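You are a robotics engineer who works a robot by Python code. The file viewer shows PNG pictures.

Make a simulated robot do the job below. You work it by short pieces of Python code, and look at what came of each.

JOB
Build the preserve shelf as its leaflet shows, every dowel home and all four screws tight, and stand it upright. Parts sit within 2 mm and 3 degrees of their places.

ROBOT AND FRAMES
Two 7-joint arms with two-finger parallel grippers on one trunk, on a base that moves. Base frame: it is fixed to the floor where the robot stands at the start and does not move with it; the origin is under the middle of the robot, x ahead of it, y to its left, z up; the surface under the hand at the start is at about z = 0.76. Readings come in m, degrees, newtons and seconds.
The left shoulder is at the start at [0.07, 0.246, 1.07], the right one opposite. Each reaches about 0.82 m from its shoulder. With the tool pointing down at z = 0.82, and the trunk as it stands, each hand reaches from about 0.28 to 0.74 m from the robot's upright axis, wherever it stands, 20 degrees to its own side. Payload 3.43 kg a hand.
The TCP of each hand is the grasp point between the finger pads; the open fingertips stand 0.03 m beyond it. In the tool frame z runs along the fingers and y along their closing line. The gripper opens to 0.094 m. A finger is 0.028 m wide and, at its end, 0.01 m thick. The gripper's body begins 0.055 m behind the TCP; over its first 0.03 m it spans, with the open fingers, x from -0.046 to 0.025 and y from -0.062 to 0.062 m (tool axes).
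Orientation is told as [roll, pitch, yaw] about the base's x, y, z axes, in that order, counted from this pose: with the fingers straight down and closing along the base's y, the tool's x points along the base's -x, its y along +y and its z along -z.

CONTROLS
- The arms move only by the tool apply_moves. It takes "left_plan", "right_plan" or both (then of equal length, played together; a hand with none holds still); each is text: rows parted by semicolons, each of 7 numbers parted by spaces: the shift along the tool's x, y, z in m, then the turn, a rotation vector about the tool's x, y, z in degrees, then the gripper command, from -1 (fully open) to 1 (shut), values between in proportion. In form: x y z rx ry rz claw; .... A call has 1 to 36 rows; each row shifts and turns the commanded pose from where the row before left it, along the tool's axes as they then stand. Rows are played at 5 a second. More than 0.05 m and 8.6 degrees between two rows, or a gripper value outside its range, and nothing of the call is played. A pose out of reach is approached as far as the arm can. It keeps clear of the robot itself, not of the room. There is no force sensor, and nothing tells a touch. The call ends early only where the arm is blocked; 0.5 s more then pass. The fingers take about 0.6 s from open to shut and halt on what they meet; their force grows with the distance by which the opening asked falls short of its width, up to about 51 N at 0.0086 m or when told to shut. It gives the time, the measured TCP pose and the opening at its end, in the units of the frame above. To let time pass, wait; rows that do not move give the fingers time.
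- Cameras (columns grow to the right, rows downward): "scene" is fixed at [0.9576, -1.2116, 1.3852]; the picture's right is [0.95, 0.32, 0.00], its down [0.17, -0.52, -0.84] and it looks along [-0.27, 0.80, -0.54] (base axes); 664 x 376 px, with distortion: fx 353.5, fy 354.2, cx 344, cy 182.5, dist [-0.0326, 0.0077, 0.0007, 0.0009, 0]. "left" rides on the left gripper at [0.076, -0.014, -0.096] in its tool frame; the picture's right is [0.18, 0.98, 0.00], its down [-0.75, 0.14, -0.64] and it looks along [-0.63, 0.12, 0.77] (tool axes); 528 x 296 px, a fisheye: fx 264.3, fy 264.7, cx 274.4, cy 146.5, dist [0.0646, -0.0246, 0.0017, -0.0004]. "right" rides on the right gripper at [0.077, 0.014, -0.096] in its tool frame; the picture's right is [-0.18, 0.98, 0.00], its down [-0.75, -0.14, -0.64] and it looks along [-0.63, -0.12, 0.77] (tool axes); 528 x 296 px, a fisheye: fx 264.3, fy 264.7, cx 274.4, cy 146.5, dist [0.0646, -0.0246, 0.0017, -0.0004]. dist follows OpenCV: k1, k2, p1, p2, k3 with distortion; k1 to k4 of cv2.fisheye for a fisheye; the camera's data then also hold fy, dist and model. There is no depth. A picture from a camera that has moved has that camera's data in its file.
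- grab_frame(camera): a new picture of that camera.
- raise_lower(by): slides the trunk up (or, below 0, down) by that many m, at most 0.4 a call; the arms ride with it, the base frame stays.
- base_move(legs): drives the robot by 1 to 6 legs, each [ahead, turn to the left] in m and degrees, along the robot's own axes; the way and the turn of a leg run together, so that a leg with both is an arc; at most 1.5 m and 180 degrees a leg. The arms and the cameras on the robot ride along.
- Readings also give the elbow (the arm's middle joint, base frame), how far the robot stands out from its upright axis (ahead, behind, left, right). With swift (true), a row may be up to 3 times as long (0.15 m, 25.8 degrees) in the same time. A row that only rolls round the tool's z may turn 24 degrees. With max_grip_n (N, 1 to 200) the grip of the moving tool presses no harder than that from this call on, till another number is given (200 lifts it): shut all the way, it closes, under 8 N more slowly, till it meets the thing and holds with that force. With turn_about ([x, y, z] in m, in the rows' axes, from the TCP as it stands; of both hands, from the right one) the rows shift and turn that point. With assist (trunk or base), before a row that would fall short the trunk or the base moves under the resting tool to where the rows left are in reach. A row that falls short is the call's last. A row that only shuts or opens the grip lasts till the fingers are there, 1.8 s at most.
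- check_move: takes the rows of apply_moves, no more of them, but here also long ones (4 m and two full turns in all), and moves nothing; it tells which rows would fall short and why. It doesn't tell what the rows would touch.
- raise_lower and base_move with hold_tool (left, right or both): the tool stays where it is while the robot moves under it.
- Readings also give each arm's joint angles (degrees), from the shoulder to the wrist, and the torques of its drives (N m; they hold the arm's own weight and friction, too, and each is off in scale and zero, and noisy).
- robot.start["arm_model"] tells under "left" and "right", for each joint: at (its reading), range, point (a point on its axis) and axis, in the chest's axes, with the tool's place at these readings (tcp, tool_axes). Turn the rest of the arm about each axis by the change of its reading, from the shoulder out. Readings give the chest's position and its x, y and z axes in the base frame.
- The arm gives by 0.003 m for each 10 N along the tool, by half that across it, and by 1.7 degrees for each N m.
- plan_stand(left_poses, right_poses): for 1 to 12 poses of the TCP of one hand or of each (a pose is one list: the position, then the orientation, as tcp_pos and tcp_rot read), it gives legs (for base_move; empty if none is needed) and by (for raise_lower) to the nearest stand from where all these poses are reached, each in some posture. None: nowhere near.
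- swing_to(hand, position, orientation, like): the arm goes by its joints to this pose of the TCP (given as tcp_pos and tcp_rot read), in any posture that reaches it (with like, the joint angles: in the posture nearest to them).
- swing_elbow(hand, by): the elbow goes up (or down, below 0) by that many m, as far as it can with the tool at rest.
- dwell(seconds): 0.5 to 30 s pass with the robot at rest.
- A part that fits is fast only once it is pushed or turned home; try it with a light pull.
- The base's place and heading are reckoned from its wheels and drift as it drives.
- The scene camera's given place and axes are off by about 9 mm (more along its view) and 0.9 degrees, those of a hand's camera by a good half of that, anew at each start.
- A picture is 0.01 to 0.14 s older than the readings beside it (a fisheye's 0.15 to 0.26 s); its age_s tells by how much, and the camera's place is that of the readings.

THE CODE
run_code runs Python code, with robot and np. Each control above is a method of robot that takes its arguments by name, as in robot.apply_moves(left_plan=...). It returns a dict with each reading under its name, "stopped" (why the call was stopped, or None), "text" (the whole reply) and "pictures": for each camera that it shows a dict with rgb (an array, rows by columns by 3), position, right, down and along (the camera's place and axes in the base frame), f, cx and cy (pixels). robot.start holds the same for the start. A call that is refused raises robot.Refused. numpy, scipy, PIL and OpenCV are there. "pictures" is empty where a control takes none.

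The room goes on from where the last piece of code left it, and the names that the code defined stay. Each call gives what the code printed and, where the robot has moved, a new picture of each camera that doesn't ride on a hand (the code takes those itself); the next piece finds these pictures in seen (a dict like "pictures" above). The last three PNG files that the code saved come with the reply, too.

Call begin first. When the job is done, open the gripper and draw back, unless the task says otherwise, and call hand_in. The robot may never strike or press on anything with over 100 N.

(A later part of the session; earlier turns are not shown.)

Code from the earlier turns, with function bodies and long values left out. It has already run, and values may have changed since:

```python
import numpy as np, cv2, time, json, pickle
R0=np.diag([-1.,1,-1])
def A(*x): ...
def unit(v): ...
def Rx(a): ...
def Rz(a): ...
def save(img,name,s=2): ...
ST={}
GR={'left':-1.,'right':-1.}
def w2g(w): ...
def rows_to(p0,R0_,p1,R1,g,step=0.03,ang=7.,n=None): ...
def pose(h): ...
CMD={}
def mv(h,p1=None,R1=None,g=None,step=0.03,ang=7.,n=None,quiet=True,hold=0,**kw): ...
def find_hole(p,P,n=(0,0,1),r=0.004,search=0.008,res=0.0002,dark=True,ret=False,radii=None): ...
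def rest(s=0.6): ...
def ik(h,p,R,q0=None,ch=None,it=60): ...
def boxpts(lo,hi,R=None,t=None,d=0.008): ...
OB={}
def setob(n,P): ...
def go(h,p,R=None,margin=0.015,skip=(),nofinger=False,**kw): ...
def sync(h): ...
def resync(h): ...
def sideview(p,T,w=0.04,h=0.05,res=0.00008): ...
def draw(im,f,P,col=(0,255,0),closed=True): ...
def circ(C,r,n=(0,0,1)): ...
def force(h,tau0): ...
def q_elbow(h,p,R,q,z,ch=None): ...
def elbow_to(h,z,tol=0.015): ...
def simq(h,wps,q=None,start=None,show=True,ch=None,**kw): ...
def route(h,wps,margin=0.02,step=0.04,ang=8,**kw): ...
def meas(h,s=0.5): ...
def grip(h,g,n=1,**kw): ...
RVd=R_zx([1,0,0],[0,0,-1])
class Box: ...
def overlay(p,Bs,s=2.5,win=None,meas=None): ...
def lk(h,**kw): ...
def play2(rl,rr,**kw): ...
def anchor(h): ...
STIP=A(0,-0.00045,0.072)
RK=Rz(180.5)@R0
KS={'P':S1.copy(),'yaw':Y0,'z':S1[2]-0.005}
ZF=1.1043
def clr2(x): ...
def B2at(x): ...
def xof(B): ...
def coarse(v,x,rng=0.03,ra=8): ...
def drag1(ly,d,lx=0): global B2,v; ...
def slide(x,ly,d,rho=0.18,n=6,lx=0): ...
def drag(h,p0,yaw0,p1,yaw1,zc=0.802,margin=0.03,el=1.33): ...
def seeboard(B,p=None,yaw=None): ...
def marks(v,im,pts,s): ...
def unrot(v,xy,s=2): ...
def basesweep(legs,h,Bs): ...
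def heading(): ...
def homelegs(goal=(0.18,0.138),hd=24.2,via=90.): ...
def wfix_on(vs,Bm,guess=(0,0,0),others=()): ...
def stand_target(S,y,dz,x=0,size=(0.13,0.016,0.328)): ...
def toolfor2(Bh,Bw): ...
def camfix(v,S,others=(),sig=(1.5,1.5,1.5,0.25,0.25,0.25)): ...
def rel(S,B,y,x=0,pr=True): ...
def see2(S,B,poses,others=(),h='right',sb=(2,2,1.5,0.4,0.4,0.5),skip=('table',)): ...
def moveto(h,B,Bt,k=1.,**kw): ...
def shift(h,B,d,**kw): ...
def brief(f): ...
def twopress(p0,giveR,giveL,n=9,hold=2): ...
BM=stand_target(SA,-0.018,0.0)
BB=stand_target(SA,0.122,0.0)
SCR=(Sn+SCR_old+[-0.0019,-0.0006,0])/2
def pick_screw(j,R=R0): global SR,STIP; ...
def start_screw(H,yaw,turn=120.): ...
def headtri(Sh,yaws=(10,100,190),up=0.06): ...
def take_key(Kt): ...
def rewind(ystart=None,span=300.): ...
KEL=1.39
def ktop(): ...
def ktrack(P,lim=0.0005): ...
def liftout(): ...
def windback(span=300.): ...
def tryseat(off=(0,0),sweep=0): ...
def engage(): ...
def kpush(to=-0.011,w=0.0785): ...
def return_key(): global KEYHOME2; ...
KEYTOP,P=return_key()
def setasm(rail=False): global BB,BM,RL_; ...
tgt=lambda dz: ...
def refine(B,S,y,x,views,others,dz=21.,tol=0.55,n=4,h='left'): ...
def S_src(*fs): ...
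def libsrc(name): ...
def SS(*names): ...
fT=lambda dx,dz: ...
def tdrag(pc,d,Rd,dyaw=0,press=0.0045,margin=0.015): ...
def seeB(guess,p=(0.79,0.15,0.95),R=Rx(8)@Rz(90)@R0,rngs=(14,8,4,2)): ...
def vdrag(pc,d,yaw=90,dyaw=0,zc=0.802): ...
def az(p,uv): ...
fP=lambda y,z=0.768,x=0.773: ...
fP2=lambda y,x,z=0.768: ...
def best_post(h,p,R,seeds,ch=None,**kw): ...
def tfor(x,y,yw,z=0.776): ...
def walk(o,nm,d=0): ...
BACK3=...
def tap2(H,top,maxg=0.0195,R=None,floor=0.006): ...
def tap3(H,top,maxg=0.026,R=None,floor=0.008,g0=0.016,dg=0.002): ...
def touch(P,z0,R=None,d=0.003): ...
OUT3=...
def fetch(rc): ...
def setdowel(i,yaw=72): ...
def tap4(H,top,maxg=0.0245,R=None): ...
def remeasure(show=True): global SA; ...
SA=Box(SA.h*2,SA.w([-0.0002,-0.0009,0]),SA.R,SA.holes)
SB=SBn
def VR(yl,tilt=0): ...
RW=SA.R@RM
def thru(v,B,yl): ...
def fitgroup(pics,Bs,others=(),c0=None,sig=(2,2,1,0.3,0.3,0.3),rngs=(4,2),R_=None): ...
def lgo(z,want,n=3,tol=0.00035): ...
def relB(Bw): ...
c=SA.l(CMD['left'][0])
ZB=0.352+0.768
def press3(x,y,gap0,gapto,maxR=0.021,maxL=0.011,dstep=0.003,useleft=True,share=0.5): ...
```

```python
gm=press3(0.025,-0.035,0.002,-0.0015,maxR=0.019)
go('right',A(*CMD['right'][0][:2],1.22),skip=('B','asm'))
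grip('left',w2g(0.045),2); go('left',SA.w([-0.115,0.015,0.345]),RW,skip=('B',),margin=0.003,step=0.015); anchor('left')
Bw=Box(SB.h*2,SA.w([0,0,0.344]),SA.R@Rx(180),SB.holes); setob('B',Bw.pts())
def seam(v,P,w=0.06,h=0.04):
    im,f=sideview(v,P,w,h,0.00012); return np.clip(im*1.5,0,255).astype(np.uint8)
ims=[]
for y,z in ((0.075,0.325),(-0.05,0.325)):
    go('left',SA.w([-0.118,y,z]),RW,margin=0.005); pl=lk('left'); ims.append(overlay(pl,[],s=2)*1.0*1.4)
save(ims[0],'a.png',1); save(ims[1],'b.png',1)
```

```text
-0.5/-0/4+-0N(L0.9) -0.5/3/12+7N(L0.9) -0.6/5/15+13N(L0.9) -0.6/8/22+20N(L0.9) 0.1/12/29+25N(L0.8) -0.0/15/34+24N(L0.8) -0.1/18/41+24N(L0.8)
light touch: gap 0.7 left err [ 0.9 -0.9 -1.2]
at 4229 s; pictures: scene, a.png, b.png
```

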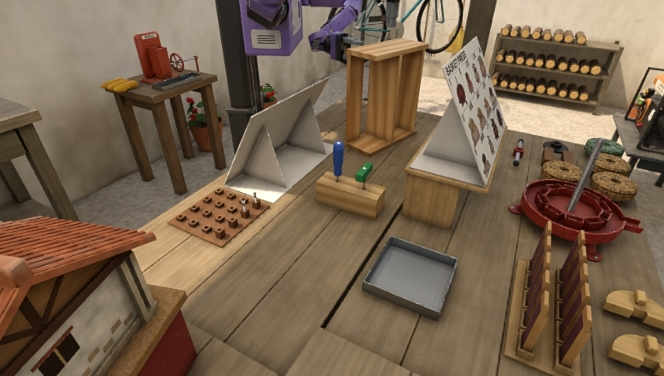

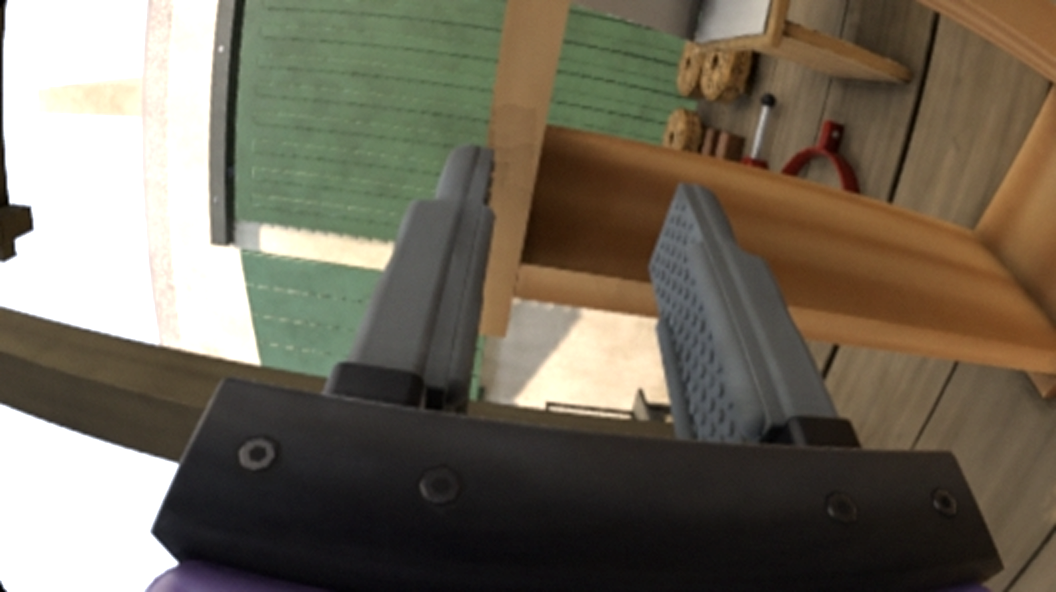

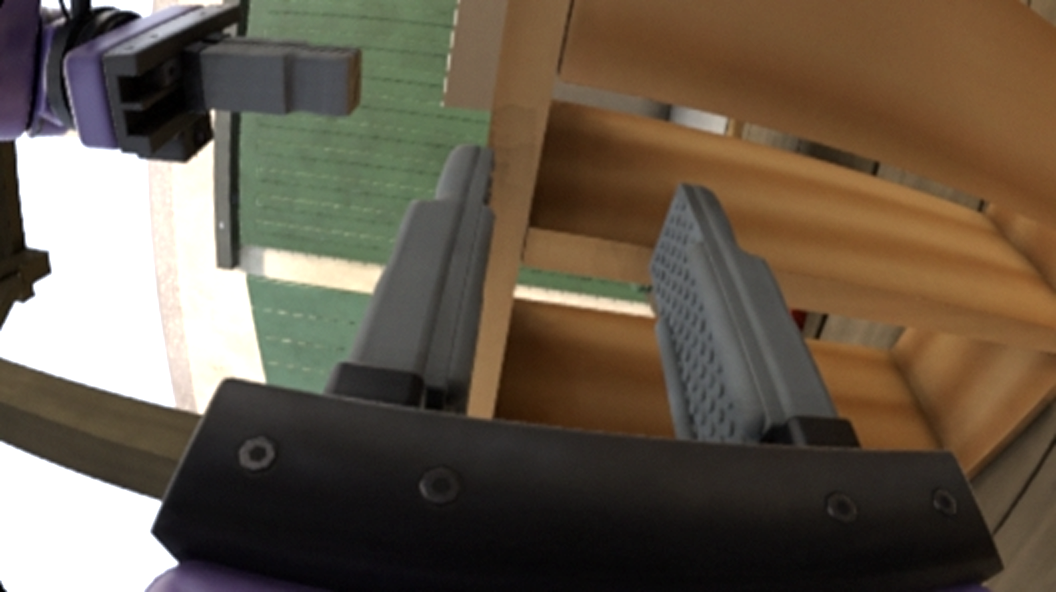

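```python
SS('pick_screw','start_screw','headtri','find_head','take_key','return_key','keypose','kmove','kline','tipnow','kstate')
```

```text
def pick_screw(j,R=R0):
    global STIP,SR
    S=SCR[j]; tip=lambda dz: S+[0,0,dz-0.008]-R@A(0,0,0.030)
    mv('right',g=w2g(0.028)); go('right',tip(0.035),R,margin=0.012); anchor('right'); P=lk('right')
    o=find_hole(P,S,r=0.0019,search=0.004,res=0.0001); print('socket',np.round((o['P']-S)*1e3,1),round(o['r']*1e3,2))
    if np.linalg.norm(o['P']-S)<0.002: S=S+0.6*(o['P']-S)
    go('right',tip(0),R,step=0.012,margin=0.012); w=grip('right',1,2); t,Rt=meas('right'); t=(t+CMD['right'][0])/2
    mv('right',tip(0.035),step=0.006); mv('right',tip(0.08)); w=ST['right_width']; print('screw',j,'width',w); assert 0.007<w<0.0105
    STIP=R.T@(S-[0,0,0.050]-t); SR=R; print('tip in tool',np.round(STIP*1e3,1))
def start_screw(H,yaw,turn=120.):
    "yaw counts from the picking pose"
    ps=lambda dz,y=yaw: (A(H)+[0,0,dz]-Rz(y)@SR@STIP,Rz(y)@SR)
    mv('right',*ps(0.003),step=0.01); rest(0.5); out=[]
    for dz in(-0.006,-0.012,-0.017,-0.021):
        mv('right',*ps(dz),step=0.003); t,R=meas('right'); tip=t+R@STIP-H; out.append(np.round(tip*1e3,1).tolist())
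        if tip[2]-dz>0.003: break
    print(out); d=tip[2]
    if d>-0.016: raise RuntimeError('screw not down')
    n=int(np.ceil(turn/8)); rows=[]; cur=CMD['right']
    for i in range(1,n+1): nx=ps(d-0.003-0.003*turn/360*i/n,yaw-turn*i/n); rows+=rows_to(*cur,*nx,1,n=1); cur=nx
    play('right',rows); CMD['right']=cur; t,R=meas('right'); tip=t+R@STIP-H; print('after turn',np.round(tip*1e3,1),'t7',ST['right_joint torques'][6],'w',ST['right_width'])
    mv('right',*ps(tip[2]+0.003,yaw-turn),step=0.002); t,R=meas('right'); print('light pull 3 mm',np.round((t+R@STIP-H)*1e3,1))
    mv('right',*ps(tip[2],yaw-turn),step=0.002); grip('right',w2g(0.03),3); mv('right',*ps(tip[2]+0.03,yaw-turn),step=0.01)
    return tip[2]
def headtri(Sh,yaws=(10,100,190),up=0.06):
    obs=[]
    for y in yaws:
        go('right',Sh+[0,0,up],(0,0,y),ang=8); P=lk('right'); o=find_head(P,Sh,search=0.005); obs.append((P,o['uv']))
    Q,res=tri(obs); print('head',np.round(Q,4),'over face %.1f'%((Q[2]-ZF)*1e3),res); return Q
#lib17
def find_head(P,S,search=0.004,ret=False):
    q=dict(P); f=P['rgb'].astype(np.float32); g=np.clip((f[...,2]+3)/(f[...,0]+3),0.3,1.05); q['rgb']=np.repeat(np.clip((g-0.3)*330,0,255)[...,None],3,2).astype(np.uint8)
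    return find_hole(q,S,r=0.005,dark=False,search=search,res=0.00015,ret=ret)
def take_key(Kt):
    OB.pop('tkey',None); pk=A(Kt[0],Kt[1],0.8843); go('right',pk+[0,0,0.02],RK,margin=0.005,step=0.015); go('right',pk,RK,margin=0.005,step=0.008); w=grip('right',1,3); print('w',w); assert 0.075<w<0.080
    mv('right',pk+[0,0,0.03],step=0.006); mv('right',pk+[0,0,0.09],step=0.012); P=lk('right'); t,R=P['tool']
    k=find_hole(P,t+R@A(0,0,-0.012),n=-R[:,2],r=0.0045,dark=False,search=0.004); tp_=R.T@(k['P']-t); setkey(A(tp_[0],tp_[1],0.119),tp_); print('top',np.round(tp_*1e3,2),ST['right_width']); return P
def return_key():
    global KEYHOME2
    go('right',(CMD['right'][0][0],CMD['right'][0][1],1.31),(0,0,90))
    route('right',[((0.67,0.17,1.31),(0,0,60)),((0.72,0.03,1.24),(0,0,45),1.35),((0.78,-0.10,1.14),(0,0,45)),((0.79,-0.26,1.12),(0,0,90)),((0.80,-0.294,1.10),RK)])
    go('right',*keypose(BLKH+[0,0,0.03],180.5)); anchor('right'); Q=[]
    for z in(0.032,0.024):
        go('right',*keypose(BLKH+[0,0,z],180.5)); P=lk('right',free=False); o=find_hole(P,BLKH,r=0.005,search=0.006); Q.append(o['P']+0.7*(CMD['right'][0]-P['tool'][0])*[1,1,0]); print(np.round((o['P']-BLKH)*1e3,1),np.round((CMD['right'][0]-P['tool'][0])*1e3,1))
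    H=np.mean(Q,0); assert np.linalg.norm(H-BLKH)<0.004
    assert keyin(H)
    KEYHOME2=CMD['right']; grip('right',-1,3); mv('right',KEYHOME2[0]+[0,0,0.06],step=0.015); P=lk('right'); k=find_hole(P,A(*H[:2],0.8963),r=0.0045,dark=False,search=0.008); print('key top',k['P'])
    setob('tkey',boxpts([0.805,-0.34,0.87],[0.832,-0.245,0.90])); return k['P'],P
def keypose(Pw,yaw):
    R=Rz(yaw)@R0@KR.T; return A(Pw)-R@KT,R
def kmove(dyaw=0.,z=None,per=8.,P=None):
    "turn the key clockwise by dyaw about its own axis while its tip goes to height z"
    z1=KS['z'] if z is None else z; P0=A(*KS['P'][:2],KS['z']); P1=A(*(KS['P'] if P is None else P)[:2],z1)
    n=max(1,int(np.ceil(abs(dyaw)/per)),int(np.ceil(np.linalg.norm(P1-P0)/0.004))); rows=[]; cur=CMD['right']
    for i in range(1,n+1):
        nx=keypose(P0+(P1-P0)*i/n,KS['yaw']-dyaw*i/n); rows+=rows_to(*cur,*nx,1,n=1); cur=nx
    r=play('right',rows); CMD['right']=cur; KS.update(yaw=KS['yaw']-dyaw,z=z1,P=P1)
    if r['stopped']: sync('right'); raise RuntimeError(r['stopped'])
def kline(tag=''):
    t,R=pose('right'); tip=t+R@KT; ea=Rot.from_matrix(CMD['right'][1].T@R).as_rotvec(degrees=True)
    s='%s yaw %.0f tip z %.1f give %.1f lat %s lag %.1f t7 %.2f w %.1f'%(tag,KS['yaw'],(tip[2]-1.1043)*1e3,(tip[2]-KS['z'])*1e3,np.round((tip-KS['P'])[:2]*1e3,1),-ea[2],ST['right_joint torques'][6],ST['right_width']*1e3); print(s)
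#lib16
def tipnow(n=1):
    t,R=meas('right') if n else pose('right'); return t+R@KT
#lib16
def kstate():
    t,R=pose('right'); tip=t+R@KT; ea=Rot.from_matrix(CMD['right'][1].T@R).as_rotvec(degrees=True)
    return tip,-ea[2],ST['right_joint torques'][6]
at 4229 s; pictures: none, as the robot has not moved
```

```python
SS('rewind','drive','sight','strokes','sweepseat','engage','kanchor','finish','floortip')
```

```text
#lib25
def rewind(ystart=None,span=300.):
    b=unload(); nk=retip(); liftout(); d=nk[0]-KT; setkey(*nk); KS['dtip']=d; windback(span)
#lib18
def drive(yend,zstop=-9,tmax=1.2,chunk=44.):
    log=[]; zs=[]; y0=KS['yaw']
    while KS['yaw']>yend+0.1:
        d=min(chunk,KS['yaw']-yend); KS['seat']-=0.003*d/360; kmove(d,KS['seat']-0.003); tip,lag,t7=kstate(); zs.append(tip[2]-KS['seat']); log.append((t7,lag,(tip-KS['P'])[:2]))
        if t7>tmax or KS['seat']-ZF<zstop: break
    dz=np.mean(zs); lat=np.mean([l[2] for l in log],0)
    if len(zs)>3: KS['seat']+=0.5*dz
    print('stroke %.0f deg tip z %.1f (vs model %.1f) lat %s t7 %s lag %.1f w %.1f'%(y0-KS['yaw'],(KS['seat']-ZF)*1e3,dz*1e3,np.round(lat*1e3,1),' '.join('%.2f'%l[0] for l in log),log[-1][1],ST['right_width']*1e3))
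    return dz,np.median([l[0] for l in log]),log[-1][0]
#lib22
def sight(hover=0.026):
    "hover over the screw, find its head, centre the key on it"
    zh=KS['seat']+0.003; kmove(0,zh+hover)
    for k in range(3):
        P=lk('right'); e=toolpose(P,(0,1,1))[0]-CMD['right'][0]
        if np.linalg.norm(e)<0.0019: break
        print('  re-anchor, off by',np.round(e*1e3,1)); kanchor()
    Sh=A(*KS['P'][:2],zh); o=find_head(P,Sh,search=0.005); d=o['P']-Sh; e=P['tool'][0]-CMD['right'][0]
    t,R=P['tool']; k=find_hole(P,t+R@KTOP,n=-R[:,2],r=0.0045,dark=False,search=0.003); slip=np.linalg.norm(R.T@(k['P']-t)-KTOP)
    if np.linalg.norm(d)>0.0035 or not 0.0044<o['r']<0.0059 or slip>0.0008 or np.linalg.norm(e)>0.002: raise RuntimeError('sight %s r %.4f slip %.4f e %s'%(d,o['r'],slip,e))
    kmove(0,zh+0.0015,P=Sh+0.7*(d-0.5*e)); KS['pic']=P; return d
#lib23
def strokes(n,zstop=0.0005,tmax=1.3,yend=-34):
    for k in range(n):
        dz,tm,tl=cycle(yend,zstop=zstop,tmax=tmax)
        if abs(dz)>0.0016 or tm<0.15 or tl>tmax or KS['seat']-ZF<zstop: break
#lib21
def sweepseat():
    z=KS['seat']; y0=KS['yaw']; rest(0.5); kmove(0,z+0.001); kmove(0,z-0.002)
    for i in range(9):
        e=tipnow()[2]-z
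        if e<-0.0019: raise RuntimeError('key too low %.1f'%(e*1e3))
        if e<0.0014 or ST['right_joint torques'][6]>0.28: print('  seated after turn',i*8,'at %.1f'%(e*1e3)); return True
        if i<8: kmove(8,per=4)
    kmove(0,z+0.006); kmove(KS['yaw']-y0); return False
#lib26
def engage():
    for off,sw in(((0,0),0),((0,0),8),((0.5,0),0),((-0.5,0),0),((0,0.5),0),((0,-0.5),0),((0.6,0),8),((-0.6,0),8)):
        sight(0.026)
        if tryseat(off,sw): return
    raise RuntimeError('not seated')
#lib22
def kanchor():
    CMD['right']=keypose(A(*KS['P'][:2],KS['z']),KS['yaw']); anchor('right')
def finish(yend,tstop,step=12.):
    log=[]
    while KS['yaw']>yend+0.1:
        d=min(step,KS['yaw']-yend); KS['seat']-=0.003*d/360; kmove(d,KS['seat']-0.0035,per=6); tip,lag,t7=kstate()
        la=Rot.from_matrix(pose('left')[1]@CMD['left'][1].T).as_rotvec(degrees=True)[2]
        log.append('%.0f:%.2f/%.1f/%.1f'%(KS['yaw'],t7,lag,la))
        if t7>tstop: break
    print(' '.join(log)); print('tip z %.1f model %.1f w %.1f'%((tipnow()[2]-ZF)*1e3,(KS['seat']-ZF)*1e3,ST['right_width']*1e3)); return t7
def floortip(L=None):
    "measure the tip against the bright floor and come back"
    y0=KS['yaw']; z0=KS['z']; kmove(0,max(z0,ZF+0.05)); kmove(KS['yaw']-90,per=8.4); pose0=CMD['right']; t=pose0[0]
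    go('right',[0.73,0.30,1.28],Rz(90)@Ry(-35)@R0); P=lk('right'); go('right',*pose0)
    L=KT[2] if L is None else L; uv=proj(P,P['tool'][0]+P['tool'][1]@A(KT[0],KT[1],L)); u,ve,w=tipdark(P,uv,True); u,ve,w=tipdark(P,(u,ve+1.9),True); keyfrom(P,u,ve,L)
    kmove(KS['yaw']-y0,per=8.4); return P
at 4229 s; pictures: none, as the robot has not moved
```

```python
SS('unload','liftout','ktrack','ktop','tryseat','kpush','windback','setkey','tip','tipdark','keyfrom','retip','keyslide','tipview')
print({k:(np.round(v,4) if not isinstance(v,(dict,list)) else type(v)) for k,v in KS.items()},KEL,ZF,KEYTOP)
```

```text
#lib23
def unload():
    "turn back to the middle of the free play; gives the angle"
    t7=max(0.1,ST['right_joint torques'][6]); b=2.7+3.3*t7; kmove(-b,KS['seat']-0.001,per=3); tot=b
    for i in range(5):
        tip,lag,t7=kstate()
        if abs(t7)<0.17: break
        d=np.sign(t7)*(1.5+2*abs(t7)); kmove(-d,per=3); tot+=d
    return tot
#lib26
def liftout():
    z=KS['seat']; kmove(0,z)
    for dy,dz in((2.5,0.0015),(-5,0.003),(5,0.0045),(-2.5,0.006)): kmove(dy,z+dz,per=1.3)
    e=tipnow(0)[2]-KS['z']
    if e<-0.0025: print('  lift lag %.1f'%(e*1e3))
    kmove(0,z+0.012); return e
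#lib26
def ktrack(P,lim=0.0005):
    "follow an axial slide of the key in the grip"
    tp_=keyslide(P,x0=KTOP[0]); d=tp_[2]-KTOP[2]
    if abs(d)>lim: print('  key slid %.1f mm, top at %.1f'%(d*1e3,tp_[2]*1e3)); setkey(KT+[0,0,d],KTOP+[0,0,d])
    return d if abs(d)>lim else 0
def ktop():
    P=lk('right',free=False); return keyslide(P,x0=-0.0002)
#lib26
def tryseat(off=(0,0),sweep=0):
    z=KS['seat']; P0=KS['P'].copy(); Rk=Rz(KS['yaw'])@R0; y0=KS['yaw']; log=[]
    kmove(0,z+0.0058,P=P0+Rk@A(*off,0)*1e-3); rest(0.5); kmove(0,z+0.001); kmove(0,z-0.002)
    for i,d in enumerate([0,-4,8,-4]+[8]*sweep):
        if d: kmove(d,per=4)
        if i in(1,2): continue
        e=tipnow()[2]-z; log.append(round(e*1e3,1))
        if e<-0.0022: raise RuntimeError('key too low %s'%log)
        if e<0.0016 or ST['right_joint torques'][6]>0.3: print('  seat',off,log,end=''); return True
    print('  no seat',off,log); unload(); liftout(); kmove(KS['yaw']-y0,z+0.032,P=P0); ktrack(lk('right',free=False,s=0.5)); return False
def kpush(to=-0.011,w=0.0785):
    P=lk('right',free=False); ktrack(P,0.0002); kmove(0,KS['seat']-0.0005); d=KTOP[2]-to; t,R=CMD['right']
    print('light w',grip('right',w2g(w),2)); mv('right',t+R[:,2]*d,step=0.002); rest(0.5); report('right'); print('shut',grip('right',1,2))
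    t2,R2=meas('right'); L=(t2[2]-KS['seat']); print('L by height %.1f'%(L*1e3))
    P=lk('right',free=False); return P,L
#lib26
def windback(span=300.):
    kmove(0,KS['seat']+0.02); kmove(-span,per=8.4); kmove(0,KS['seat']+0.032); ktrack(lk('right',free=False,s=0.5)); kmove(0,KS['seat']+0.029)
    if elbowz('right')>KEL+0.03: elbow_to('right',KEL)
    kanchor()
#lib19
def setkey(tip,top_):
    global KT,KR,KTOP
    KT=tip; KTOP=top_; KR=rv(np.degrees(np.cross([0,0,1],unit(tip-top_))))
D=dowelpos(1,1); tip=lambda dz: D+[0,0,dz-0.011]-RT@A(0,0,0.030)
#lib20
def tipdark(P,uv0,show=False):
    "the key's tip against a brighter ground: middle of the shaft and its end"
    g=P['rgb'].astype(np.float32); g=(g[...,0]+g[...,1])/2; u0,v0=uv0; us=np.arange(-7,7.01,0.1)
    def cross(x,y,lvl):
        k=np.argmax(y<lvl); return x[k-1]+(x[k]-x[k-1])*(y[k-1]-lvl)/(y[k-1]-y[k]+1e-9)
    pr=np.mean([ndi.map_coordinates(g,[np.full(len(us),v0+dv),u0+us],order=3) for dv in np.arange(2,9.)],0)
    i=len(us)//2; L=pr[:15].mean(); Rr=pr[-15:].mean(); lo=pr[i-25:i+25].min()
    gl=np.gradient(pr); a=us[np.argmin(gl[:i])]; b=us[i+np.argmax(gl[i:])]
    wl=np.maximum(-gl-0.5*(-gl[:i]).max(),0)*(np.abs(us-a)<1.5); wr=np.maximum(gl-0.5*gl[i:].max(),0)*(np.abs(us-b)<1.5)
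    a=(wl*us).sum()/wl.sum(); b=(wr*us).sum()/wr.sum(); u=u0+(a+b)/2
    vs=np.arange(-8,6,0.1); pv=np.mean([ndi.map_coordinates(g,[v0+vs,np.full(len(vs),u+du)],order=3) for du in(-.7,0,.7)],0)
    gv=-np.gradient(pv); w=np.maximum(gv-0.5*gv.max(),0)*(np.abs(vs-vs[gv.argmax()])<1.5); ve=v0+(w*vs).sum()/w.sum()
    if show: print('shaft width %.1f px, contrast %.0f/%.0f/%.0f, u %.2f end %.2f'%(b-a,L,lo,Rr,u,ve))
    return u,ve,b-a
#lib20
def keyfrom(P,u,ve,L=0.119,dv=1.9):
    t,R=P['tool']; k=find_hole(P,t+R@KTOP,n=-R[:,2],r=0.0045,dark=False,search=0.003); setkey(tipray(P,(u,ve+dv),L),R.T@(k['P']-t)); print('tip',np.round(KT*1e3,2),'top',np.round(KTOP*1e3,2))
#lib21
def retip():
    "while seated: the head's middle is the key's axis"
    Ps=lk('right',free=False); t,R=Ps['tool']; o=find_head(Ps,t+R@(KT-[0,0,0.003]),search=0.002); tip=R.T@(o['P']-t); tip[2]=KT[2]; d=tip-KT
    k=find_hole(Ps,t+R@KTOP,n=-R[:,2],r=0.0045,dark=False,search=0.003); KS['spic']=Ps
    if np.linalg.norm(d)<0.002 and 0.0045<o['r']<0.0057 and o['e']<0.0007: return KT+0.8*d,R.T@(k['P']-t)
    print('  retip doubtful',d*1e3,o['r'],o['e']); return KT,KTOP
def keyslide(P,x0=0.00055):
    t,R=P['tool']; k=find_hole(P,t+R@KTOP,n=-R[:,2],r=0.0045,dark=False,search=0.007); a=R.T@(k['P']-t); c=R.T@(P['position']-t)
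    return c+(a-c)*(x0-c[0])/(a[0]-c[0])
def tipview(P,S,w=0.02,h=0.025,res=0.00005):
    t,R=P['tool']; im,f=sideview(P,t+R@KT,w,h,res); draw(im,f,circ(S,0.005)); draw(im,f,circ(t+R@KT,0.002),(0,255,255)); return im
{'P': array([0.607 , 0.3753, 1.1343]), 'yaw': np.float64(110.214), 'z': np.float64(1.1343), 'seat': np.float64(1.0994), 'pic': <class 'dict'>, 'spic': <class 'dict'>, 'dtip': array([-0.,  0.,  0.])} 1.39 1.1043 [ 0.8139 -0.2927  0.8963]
at 4229 s; pictures: none, as the robot has not moved
```

```python
ZF=1.120; SS('cycle','keyin')
setob('asm',np.vstack([b.pts() for b in (SA,BB,BM,RL_,Bw)])); OB.pop('B',None)
_setasm=setasm
def setasm(rail=True):
    global Bw
    _setasm(True); Bw=Box(SB.h*2,SA.w([0,0,0.344]),SA.R@Rx(180),SB.holes); setob('asm',np.vstack([b.pts() for b in (SA,BB,BM,RL_,Bw)]))
for y in (0.122,-0.018):
    H=SA.w([0,y,0.352]); print('hole',np.round(H,3))
    for zt_ in (0.06,0.0):
        for el in (1.36,1.42):
            p=H+[0,0,zt_+0.119]; q=ik('right',p,Rz(90)@R0,[125,30,70,70,-15,-130,20])[0]; q=q_elbow('right',p,Rz(90)@R0,q,el,None); print('  ',zt_,el,np.round(q),'el %.2f'%ik('right',p,Rz(90)@R0,q)[2][3][2])
RVa=SA.R@RVd
for z in (0.19,0.23):
    gp=SA.w([-0.017,-0.018,z]); print(simq('left',[(SA.w([-0.125,-0.018,0.27]),RW),(SA.w([-0.125,-0.018,z]),RVa,1.2),(gp,RVa)]))
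```

```text
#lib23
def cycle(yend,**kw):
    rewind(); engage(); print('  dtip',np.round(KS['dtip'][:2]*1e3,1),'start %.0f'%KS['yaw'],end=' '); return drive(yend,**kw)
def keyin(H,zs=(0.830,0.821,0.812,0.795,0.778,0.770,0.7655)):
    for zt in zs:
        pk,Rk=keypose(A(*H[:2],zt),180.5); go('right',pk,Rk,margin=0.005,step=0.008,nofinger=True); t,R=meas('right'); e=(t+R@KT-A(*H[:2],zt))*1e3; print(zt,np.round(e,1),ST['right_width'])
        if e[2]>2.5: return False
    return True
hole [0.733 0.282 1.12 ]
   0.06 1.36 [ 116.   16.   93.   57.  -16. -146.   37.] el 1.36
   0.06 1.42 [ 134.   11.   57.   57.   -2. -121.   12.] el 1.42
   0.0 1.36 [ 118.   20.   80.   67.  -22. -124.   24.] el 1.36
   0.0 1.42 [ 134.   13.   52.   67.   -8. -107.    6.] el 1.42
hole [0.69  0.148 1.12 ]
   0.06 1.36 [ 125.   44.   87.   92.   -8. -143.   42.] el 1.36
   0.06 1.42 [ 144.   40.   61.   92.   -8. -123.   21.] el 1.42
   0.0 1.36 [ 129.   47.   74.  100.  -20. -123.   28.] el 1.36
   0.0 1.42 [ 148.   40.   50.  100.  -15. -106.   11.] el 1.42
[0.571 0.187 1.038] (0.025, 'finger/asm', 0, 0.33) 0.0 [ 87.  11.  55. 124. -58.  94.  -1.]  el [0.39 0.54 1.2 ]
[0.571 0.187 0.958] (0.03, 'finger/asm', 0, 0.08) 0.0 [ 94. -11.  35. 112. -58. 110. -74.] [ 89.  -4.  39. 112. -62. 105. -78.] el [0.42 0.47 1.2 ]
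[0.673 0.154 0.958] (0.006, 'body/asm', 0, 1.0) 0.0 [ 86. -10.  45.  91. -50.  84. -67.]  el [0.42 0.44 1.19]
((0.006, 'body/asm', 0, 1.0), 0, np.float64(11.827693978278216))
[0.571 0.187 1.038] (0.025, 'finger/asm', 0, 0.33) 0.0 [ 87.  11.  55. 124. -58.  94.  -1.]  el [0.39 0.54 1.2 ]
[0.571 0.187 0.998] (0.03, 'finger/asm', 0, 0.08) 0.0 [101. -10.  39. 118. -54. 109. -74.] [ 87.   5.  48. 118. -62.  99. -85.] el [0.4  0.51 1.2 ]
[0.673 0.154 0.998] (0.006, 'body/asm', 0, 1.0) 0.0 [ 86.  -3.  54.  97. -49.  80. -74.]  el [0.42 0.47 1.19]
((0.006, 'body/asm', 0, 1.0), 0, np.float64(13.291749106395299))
at 4229 s; pictures: none, as the robot has not moved
```

```python
gp=SA.w([-0.018,-0.018,0.21])
route('left',[(SA.w([-0.125,-0.018,0.27]),RW),(SA.w([-0.125,-0.018,0.21]),RVa,1.2)],margin=0.01,g=w2g(0.055)); anchor('left')
pl=lk('left'); xa,sa,_,n=fitgroup([pl],[SA,BB,BM,RL_,Bw],[],SA.w([0,-0.018,0.21])); print(np.round(xa,2),np.round(sa,2),n); save(overlay(pl,[SA,BB,BM,RL_,Bw],s=2),'a.png',1)
HS={}
for y in (0.122,-0.018):
    H=SA.w([0,y,0.352]); go('right',H+[0,0,0.085],Rz(72)@R0,g=-1); v=lk('right'); o=find_hole(v,H,r=0.005,search=0.006); HS[y]=o['P']; print(y,np.round((SA.l(o['P'])-[0,y,0.352])*1e3,1),o['r'],o['e'])
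```

```text
[ 2.5  -0.44 -0.17 -0.15  0.03  0.32] [0.06 0.04 0.31 0.05 0.08 0.03] 244
0.122 [ 1.1 -0.4 -0. ] 0.005067581117613425 9.41796872821117e-05
-0.018 [ 2.  -0.1 -0. ] 0.004876134152830307 0.00019015285431686486
at 4241 s; pictures: scene, a.png
```

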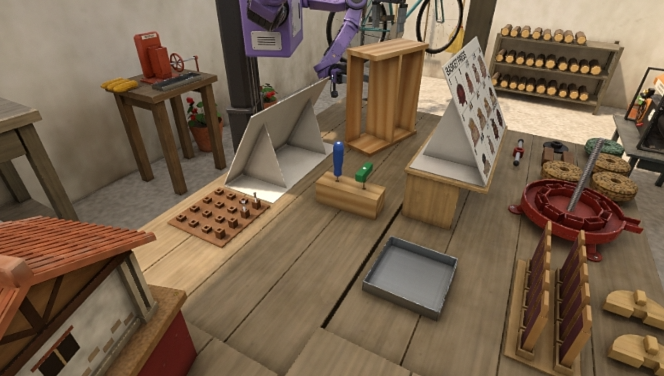

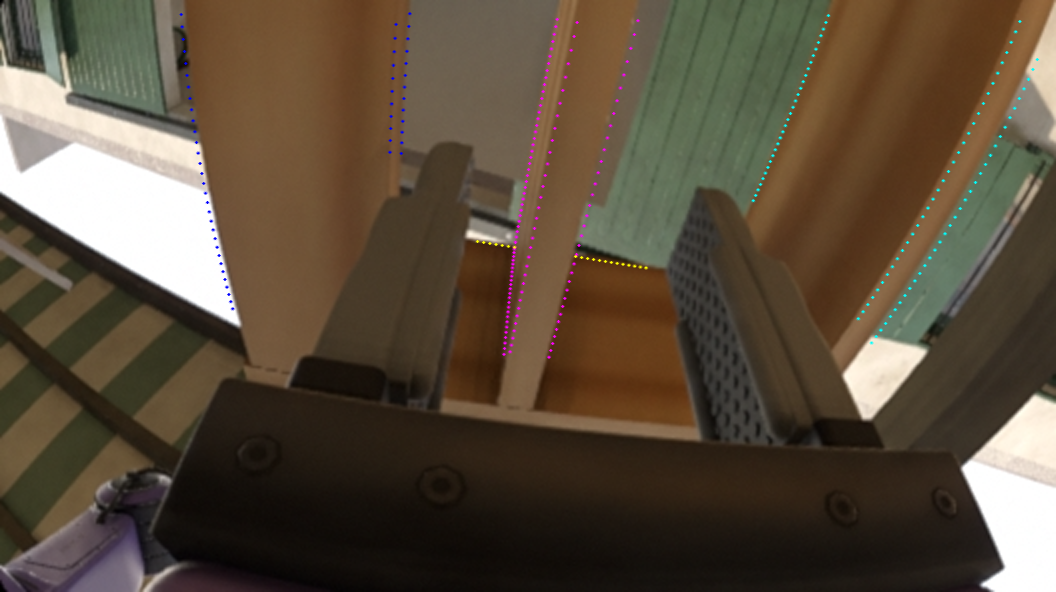

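```python
SA=Box(SA.h*2,SA.w([0.002,-0.0003,0]),SA.R@Rz(0.33),SA.holes); setasm(); RVa=SA.R@RVd; gp=SA.w([-0.018,-0.018,0.21])
go('left',gp-RVa[:,2]*0.1,RVa,margin=0.01); go('left',gp,RVa,margin=0.004,step=0.015); grip('left',w2g(0.03),2); print(grip('left',1,3)); t,Rt=meas('left'); print(np.round((t-gp)*1e3,1))
T0=((0.73,0.02,1.26),(0,0,60),1.35); OUT3[0]=T0; BACK3[-1]=T0
BACK4=[((0.50,-0.56,0.97),(0,0,0),1.29),((0.6,-0.52,1.09),(0,0,0),1.28),((0.73,-0.3,1.12),(0,0,10),1.22),((0.77,-0.13,1.19),(0,0,30),1.27),T0]
print(simq('right',OUT3+BACK4,show=False))
route('right',OUT3); anchor('right'); pick_screw(1)
P=lk('right'); save(P['rgb'],'a.png')
```

```text
0.0202
[ 0.5 -0.1  0.6]
((0.026, 'finger/asm', 0, 0.56), 0, np.float64(5.967739149845102))
socket [0.1 0.1 0. ] 1.93
screw 1 width 0.0085
tip in tool [ 0.4  0.1 72.1]
at 4269 s; pictures: scene, a.png
```

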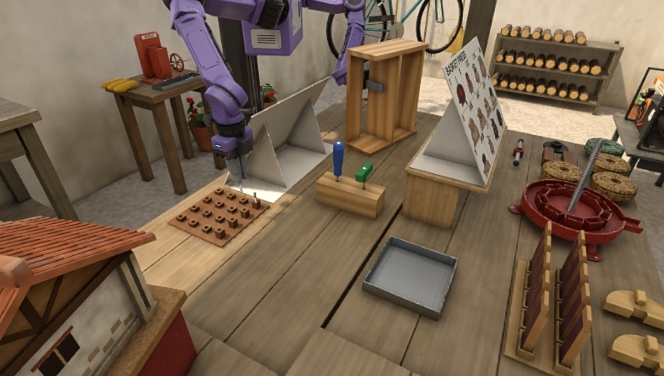

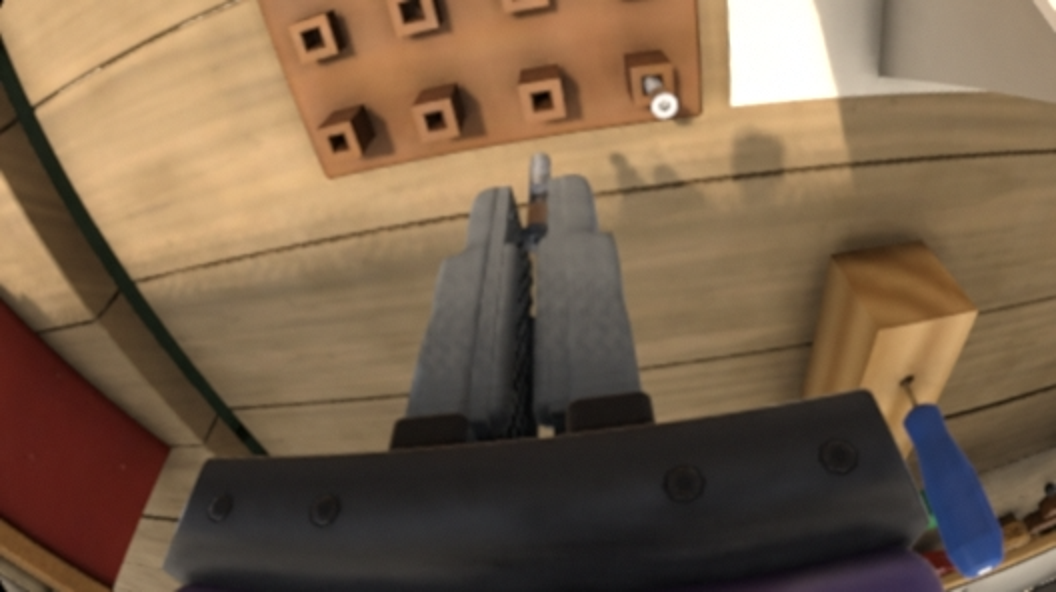

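```python
route('right',BACK4)
def hoverscrew(H,yaw):
    R=Rz(yaw)@SR; go('right',H+[0,0,0.06]-R@STIP,R); elbow_to('right',1.39); anchor('right'); Q=[]
    for dz in (0.04,0.03):
        go('right',H+[0,0,dz]-R@STIP,R); P=lk('right'); o=find_hole(P,H,r=0.005,search=0.006); Q.append(o['P']+0.5*(CMD['right'][0]-P['tool'][0])*[1,1,0]); print(np.round((o['P']-H)*1e3,1),'r %.1f e %.2f'%(o['r']*1e3,o['e']*1e3),np.round((CMD['right'][0]-P['tool'][0])*1e3,1))
    t,Rt=P['tool']; im,f=sideview(P,t+Rt@STIP,0.03,0.04,0.00006); draw(im,f,circ(t+Rt@STIP,0.0025),(0,255,255)); draw(im,f,circ(o['P'],0.005)); save(im,'a.png',1); print(ST['right_joint angles'],ST['right_width'])
    return np.mean(Q,0)
H1=hoverscrew(SA.w([0,0.122,0.352]),130)
```

```text
[-0.8 -0.2  0. ] r 5.0 e 0.17 [ 0.1 -0.  -0.1]
[-1.  -0.3  0. ] r 5.1 e 0.21 [-0.   0.4 -0.4]
[126.0, 17.9, 64.5, 68.6, -17.3, -112.3, -25.5] 0.0086
at 4288 s; pictures: scene, a.png
```

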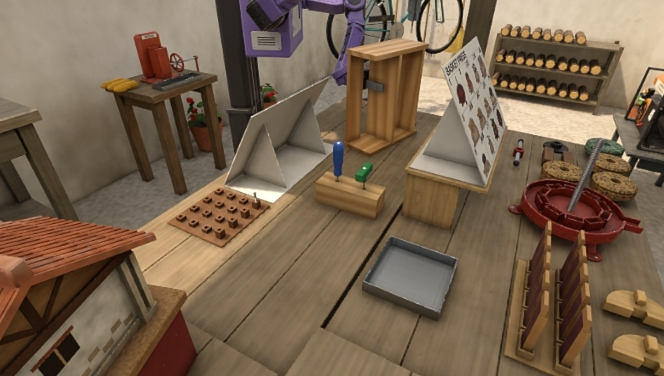

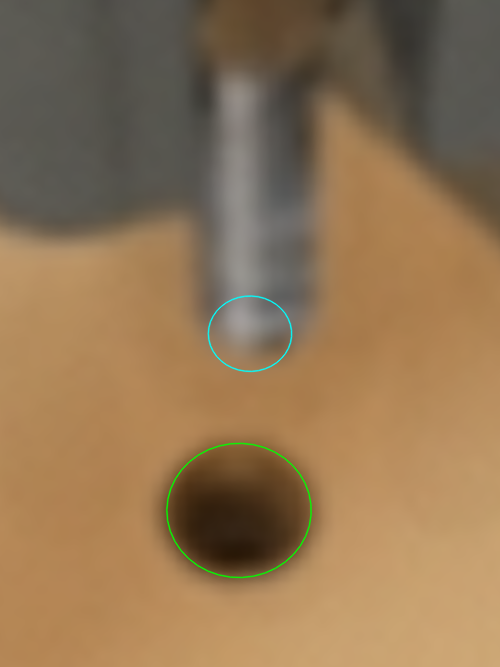

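```python
d1=start_screw(H1,130,turn=120)
Sh=A(H1[0],H1[1],ZF+0.05+d1); HD1=headtri(Sh,yaws=(10,100,190),up=0.06)
P=lk('right'); im,f=sideview(P,HD1-[0,0,0.012],0.04,0.06,0.0001); draw(im,f,circ(HD1,0.005)); draw(im,f,circ(H1,0.005)); save(im,'a.png',1)
```

```text
[[0.4, 0.4, -6.8], [0.5, -0.7, -11.6], [0.0, -0.6, -16.7], [0.4, -0.7, -19.6]]
after turn [  2.3   1.6 -20.8] t7 0.21 w 0.0084
light pull 3 mm [  1.2   1.1 -21.2]
head [0.7331 0.2806 1.1506] over face 30.6 [array([-0.4, -0.2]), array([-0.2,  0.1]), array([-0.3,  0.1])]
at 4313 s; pictures: scene, a.png
```

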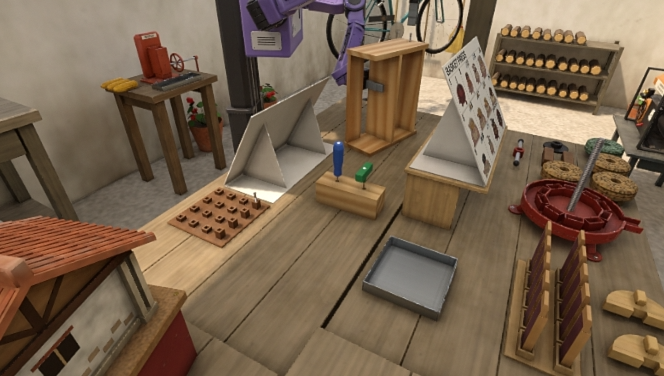

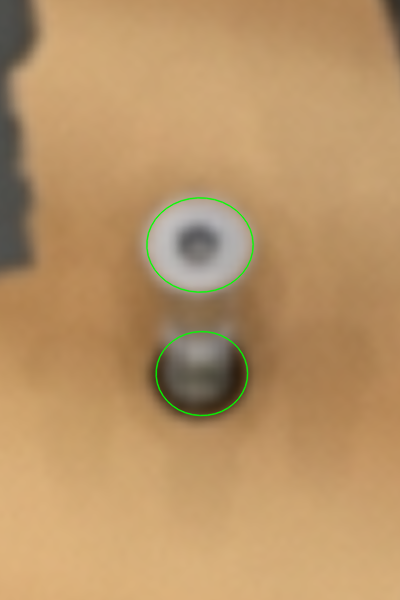

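```python
SS('pick_tilted'); setob('scr',boxpts(HD1-[0.005,0.005,0.03],HD1+[0.005,0.005,0]))
go('right',HD1+[0,0,0.10],(0,0,100)); 
route('right',OUT3); anchor('right')
S=SCR[0]; GR['right']=w2g(0.028)
for tl in (8,11,14):
    R_=Rx(tl)@Rz(90)@R0; tp0=lambda dz: S+[0,0,dz-0.008]-R_@A(0,0,0.030)
    print(tl,simq('right',[((0.52,-0.56,0.93),(0,0,60)),((0.545,-0.50,0.91),R_),(tp0(0.035),R_),(tp0(0),R_),(tp0(0.08),R_)],show=(tl==14)))
```

```text
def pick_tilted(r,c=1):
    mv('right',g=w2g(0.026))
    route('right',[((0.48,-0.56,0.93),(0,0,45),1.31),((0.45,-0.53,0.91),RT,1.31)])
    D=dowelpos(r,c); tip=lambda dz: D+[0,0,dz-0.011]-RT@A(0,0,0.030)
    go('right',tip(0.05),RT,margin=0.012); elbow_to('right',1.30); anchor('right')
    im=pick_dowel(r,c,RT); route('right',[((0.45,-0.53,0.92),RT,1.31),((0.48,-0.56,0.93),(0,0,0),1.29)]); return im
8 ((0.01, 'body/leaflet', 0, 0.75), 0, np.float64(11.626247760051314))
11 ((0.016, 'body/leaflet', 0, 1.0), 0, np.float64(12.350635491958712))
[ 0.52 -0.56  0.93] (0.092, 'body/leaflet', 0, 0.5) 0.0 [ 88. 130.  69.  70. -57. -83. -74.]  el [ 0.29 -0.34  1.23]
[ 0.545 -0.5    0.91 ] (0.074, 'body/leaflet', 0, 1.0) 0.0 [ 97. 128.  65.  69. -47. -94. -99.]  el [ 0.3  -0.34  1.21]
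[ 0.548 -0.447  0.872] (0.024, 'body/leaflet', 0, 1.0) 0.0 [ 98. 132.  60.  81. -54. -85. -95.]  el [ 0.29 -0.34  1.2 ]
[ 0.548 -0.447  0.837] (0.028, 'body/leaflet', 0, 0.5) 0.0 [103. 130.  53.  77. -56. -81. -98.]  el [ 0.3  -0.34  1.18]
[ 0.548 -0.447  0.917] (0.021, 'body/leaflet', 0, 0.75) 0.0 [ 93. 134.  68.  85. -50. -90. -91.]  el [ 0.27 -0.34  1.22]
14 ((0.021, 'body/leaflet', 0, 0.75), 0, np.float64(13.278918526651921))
at 4330 s; pictures: scene
```

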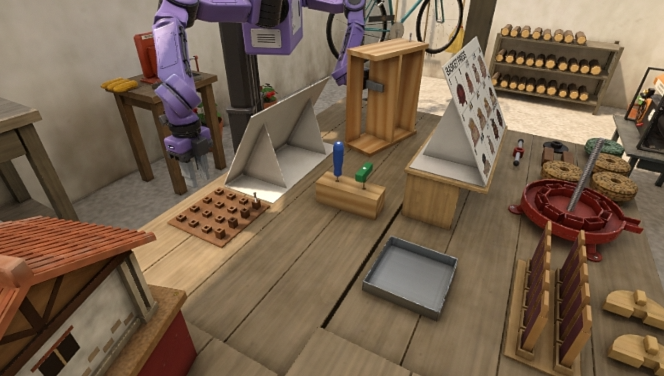

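```python
R12=Rx(12)@Rz(90)@R0
route('right',[((0.52,-0.56,0.93),(0,0,60)),((0.545,-0.50,0.91),R12)])
pick_screw(0,R12)
route('right',[((0.545,-0.51,0.94),R12),((0.52,-0.56,0.96),(0,0,45))]+BACK4[:-1]+[((0.73,0.02,1.28),(0,0,60),1.36)])
print(ST['right_width'],ST['right_joint angles'])
H=SA.w([0,-0.018,0.352])
for y0 in (40,60):
    ps=lambda dz,y: (H+[0,0,dz]-Rz(y)@SR@STIP,Rz(y)@SR)
    print(simq('right',[ps(0.06,y0)+(1.39,),ps(-0.02,y0),ps(-0.02,y0-60),ps(-0.02,y0-120)]))
```

```text
socket [-0.5 -0.6  0. ] 1.71
screw 0 width 0.0081
tip in tool [ 8.7  0.  71.2]
0.0082 [137.4, 62.5, 69.9, 97.1, -10.7, -141.5, 54.0]
[0.696 0.143 1.251] (0.101, 'finger/asm', 0, 1.0) 0.0 [ 113.   52.   94.   96.  -16. -130.   -8.] [ 139.   48.   60.   96.  -12. -111.  -28.] el [ 0.56 -0.18  1.39]
[0.696 0.143 1.171] (0.021, 'finger/asm', 0, 1.0) 0.0 [132.  52.  58. 104. -25. -99. -32.]  el [ 0.57 -0.19  1.36]
[0.689 0.142 1.171] (0.021, 'finger/asm', 0, 1.0) 0.0 [147.  52.  45. 114. -36. -83.  25.]  el [ 0.54 -0.2   1.39]
[0.685 0.146 1.171] (0.021, 'finger/asm', 0, 1.0) 0.0 [159.  35.  32. 116. -34. -74.  83.]  el [ 0.51 -0.15  1.46]
((0.021, 'finger/asm', 0, 1.0), 0, np.float64(11.135908309357688))
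[0.697 0.144 1.251] (0.101, 'finger/asm', 0, 1.0) 0.0 [ 110.   49.   97.   93.  -10. -139.  -22.] [ 137.   46.   61.   93.   -8. -116.  -45.] el [ 0.57 -0.16  1.39]
[0.697 0.144 1.171] (0.021, 'finger/asm', 0, 1.0) 0.0 [ 130.   50.   60.  100.  -21. -105.  -50.]  el [ 0.58 -0.17  1.36]
[0.691 0.141 1.171] (0.021, 'finger/asm', 0, 1.0) 0.0 [144.  53.  48. 111. -32. -86.   4.]  el [ 0.55 -0.2   1.38]
[0.686 0.144 1.171] (0.021, 'finger/asm', 0, 1.0) 0.0 [157.  40.  34. 117. -36. -74.  63.]  el [ 0.52 -0.17  1.44]
((0.021, 'finger/asm', 0, 1.0), 0, np.float64(12.520589595952458))
at 4359 s; pictures: scene
```

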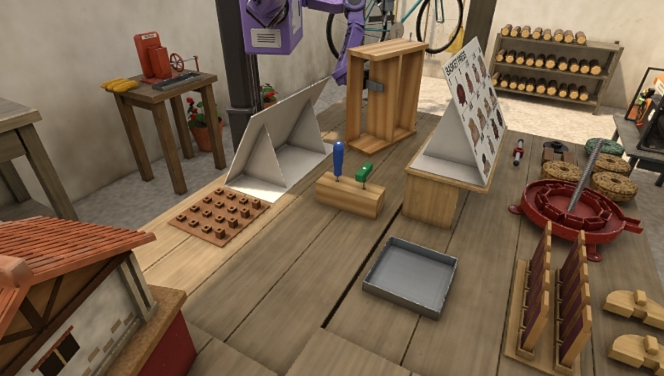

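```python
H2=hoverscrew(SA.w([0,-0.018,0.352]),75)
pl=lk('left',free=False)
P=lk('right'); t,Rt=P['tool']; save(P['rgb'],'b.png')
```

```text
[-0.1 -0.2  0. ] r 5.0 e 0.11 [-0.2  0.  -0.2]
[-0.8 -0.7  0. ] r 4.9 e 0.11 [ 0.1  0.4 -0.2]
[134.5, 45.0, 59.7, 94.0, -10.0, -114.9, -60.8] 0.0082
at 4369 s; pictures: scene, a.png, b.png
```

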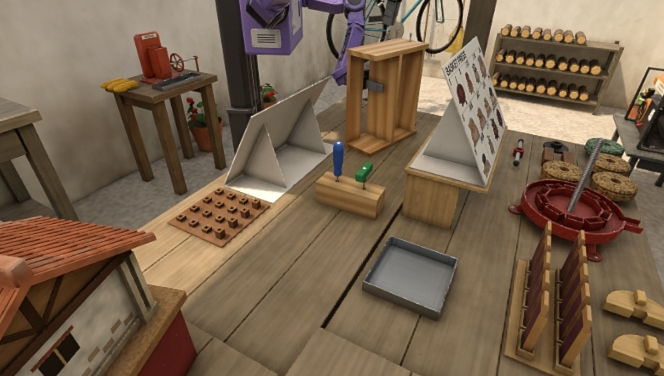

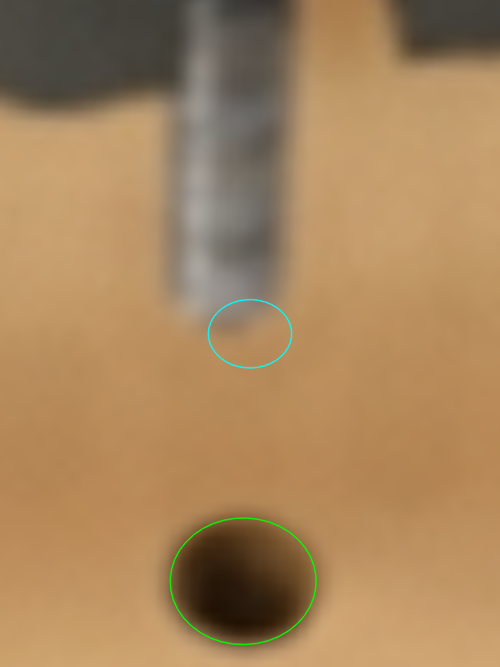

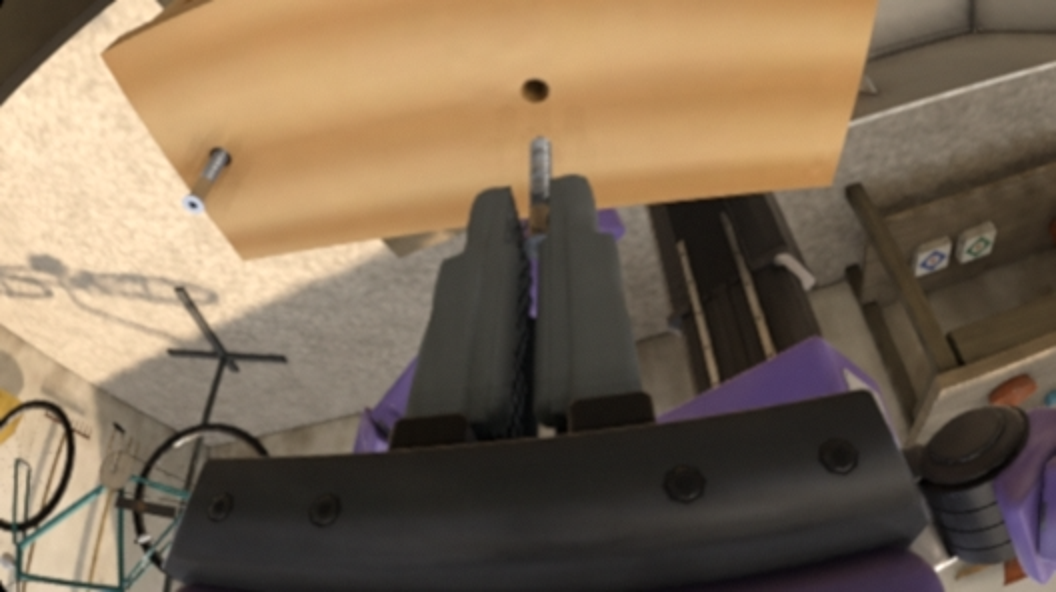

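```python
t,Rt=P['tool']; T_=t+Rt@STIP; d=unit(T_-P['position']); ex=unit(np.cross(d,[0,0,1])); ey=np.cross(d,ex)
Q=T_+ex*(-0.0014)+ey*(-0.0011); r_=unit(Q-P['position']); Q=P['position']+r_*(T_[2]-P['position'][2])/r_[2]; print((Q-T_)*1e3); STIP=Rt.T@(Q-t)
d2=start_screw(H2,75,turn=120)
Sh=A(H2[0],H2[1],ZF+0.05+d2); go('right',Sh+[0,0,0.07],(0,0,40)); elbow_to('right',1.37); HD2=headtri(Sh,yaws=(10,100,190),up=0.06)
P=lk('right'); im,f=sideview(P,HD2-[0,0,0.012],0.04,0.06,0.0001); draw(im,f,circ(HD2,0.005)); draw(im,f,circ(H2,0.005)); save(im,'a.png',1)
```

```text
[-1.8115 -0.7144  0.    ]
[[0.6, 0.0, -6.2], [-0.1, 0.4, -11.8], [-0.0, 0.5, -16.4], [-0.0, -0.9, -19.9]]
after turn [  0.    0.8 -21.3] t7 0.2 w 0.0082
light pull 3 mm [  0.9  -0.  -21.2]
head [0.6907 0.1471 1.1504] over face 30.4 [array([-0.3,  0.1]), array([-0.2, -0.5]), array([-0.7,  0.4])]
at 4396 s; pictures: scene, a.png
```

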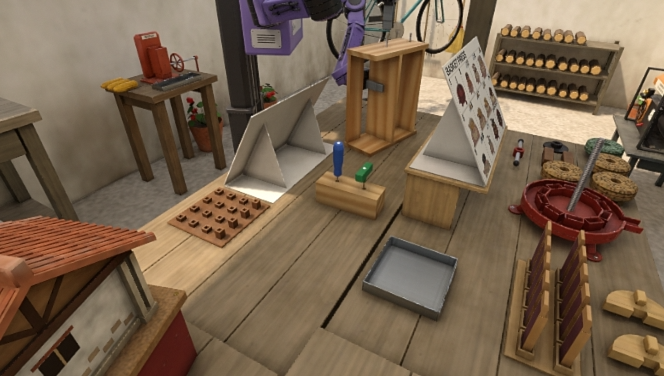

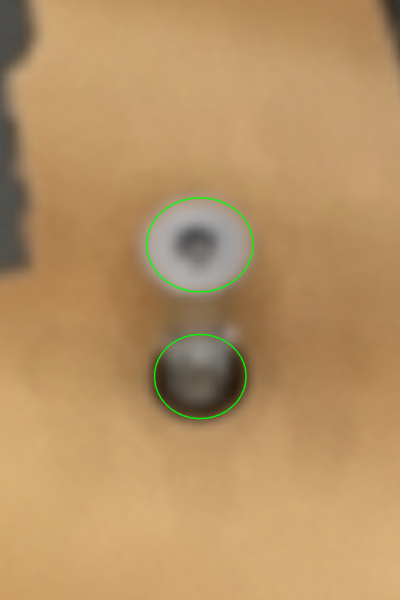

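```python
setob('scr',np.vstack([boxpts(h-[0.005,0.005,0.03],h+[0.005,0.005,0]) for h in (HD1,HD2)]))
KOUT=[((0.72,0.04,1.25),(0,0,60),1.35),((0.78,-0.10,1.13),(0,0,45)),((0.79,-0.26,1.12),(0,0,90)),((0.80,-0.294,1.10),RK)]
go('right',HD2+[0,0,0.09],(0,0,100),g=-1); print(simq('right',KOUT+[((0.815,-0.292,0.95),RK)]))
route('right',KOUT); go('right',(0.815,-0.292,0.95),RK,margin=0.008); anchor('right'); P=lk('right')
k=find_hole(P,KEYTOP,r=0.0045,dark=False,search=0.008,ret=True); print(np.round(k['P'],4),KEYTOP,k['r'],k['s'],k['e']); save(P['rgb'],'a.png')
```

```text
[0.72 0.04 1.25] (0.075, 'finger/scr', 0, 0.17) 0.0 [ 137.   62.   67.  102.  -17. -132.   51.] [ 139.   62.   64.  102.  -17. -131.   50.] el [ 0.55 -0.23  1.35]
[ 0.78 -0.1   1.13] (0.028, 'finger/asm', 0, 0.62) 0.0 [ 130.   83.   60.  100.  -41. -123.   38.]  el [ 0.51 -0.29  1.26]
[ 0.79 -0.26  1.12] (0.081, 'finger/asm', 0, 0.14) 0.0 [ 133.   95.   63.   86.  -46. -133.  -26.]  el [ 0.47 -0.32  1.23]
[ 0.8   -0.294  1.1  ] (0.061, 'cam/bench', 0, 1.0) 0.0 [ 137.   95.   56.   79.  -50. -128. -126.]  el [ 0.47 -0.32  1.22]
[ 0.815 -0.292  0.95 ] (0.021, 'finger/tkey', 0, 1.0) 0.0 [ 126.   88.   37.   73.  -58.  -88. -147.]  el [ 0.49 -0.31  1.23]
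((0.021, 'finger/tkey', 0, 1.0), 0, np.float64(24.921039680533312))
[ 0.8144 -0.2929  0.8963] [ 0.8139 -0.2927  0.8963] 0.004230403844069657 0.9094722270965576 0.00011138680298711961
at 4411 s; pictures: scene, a.png
```

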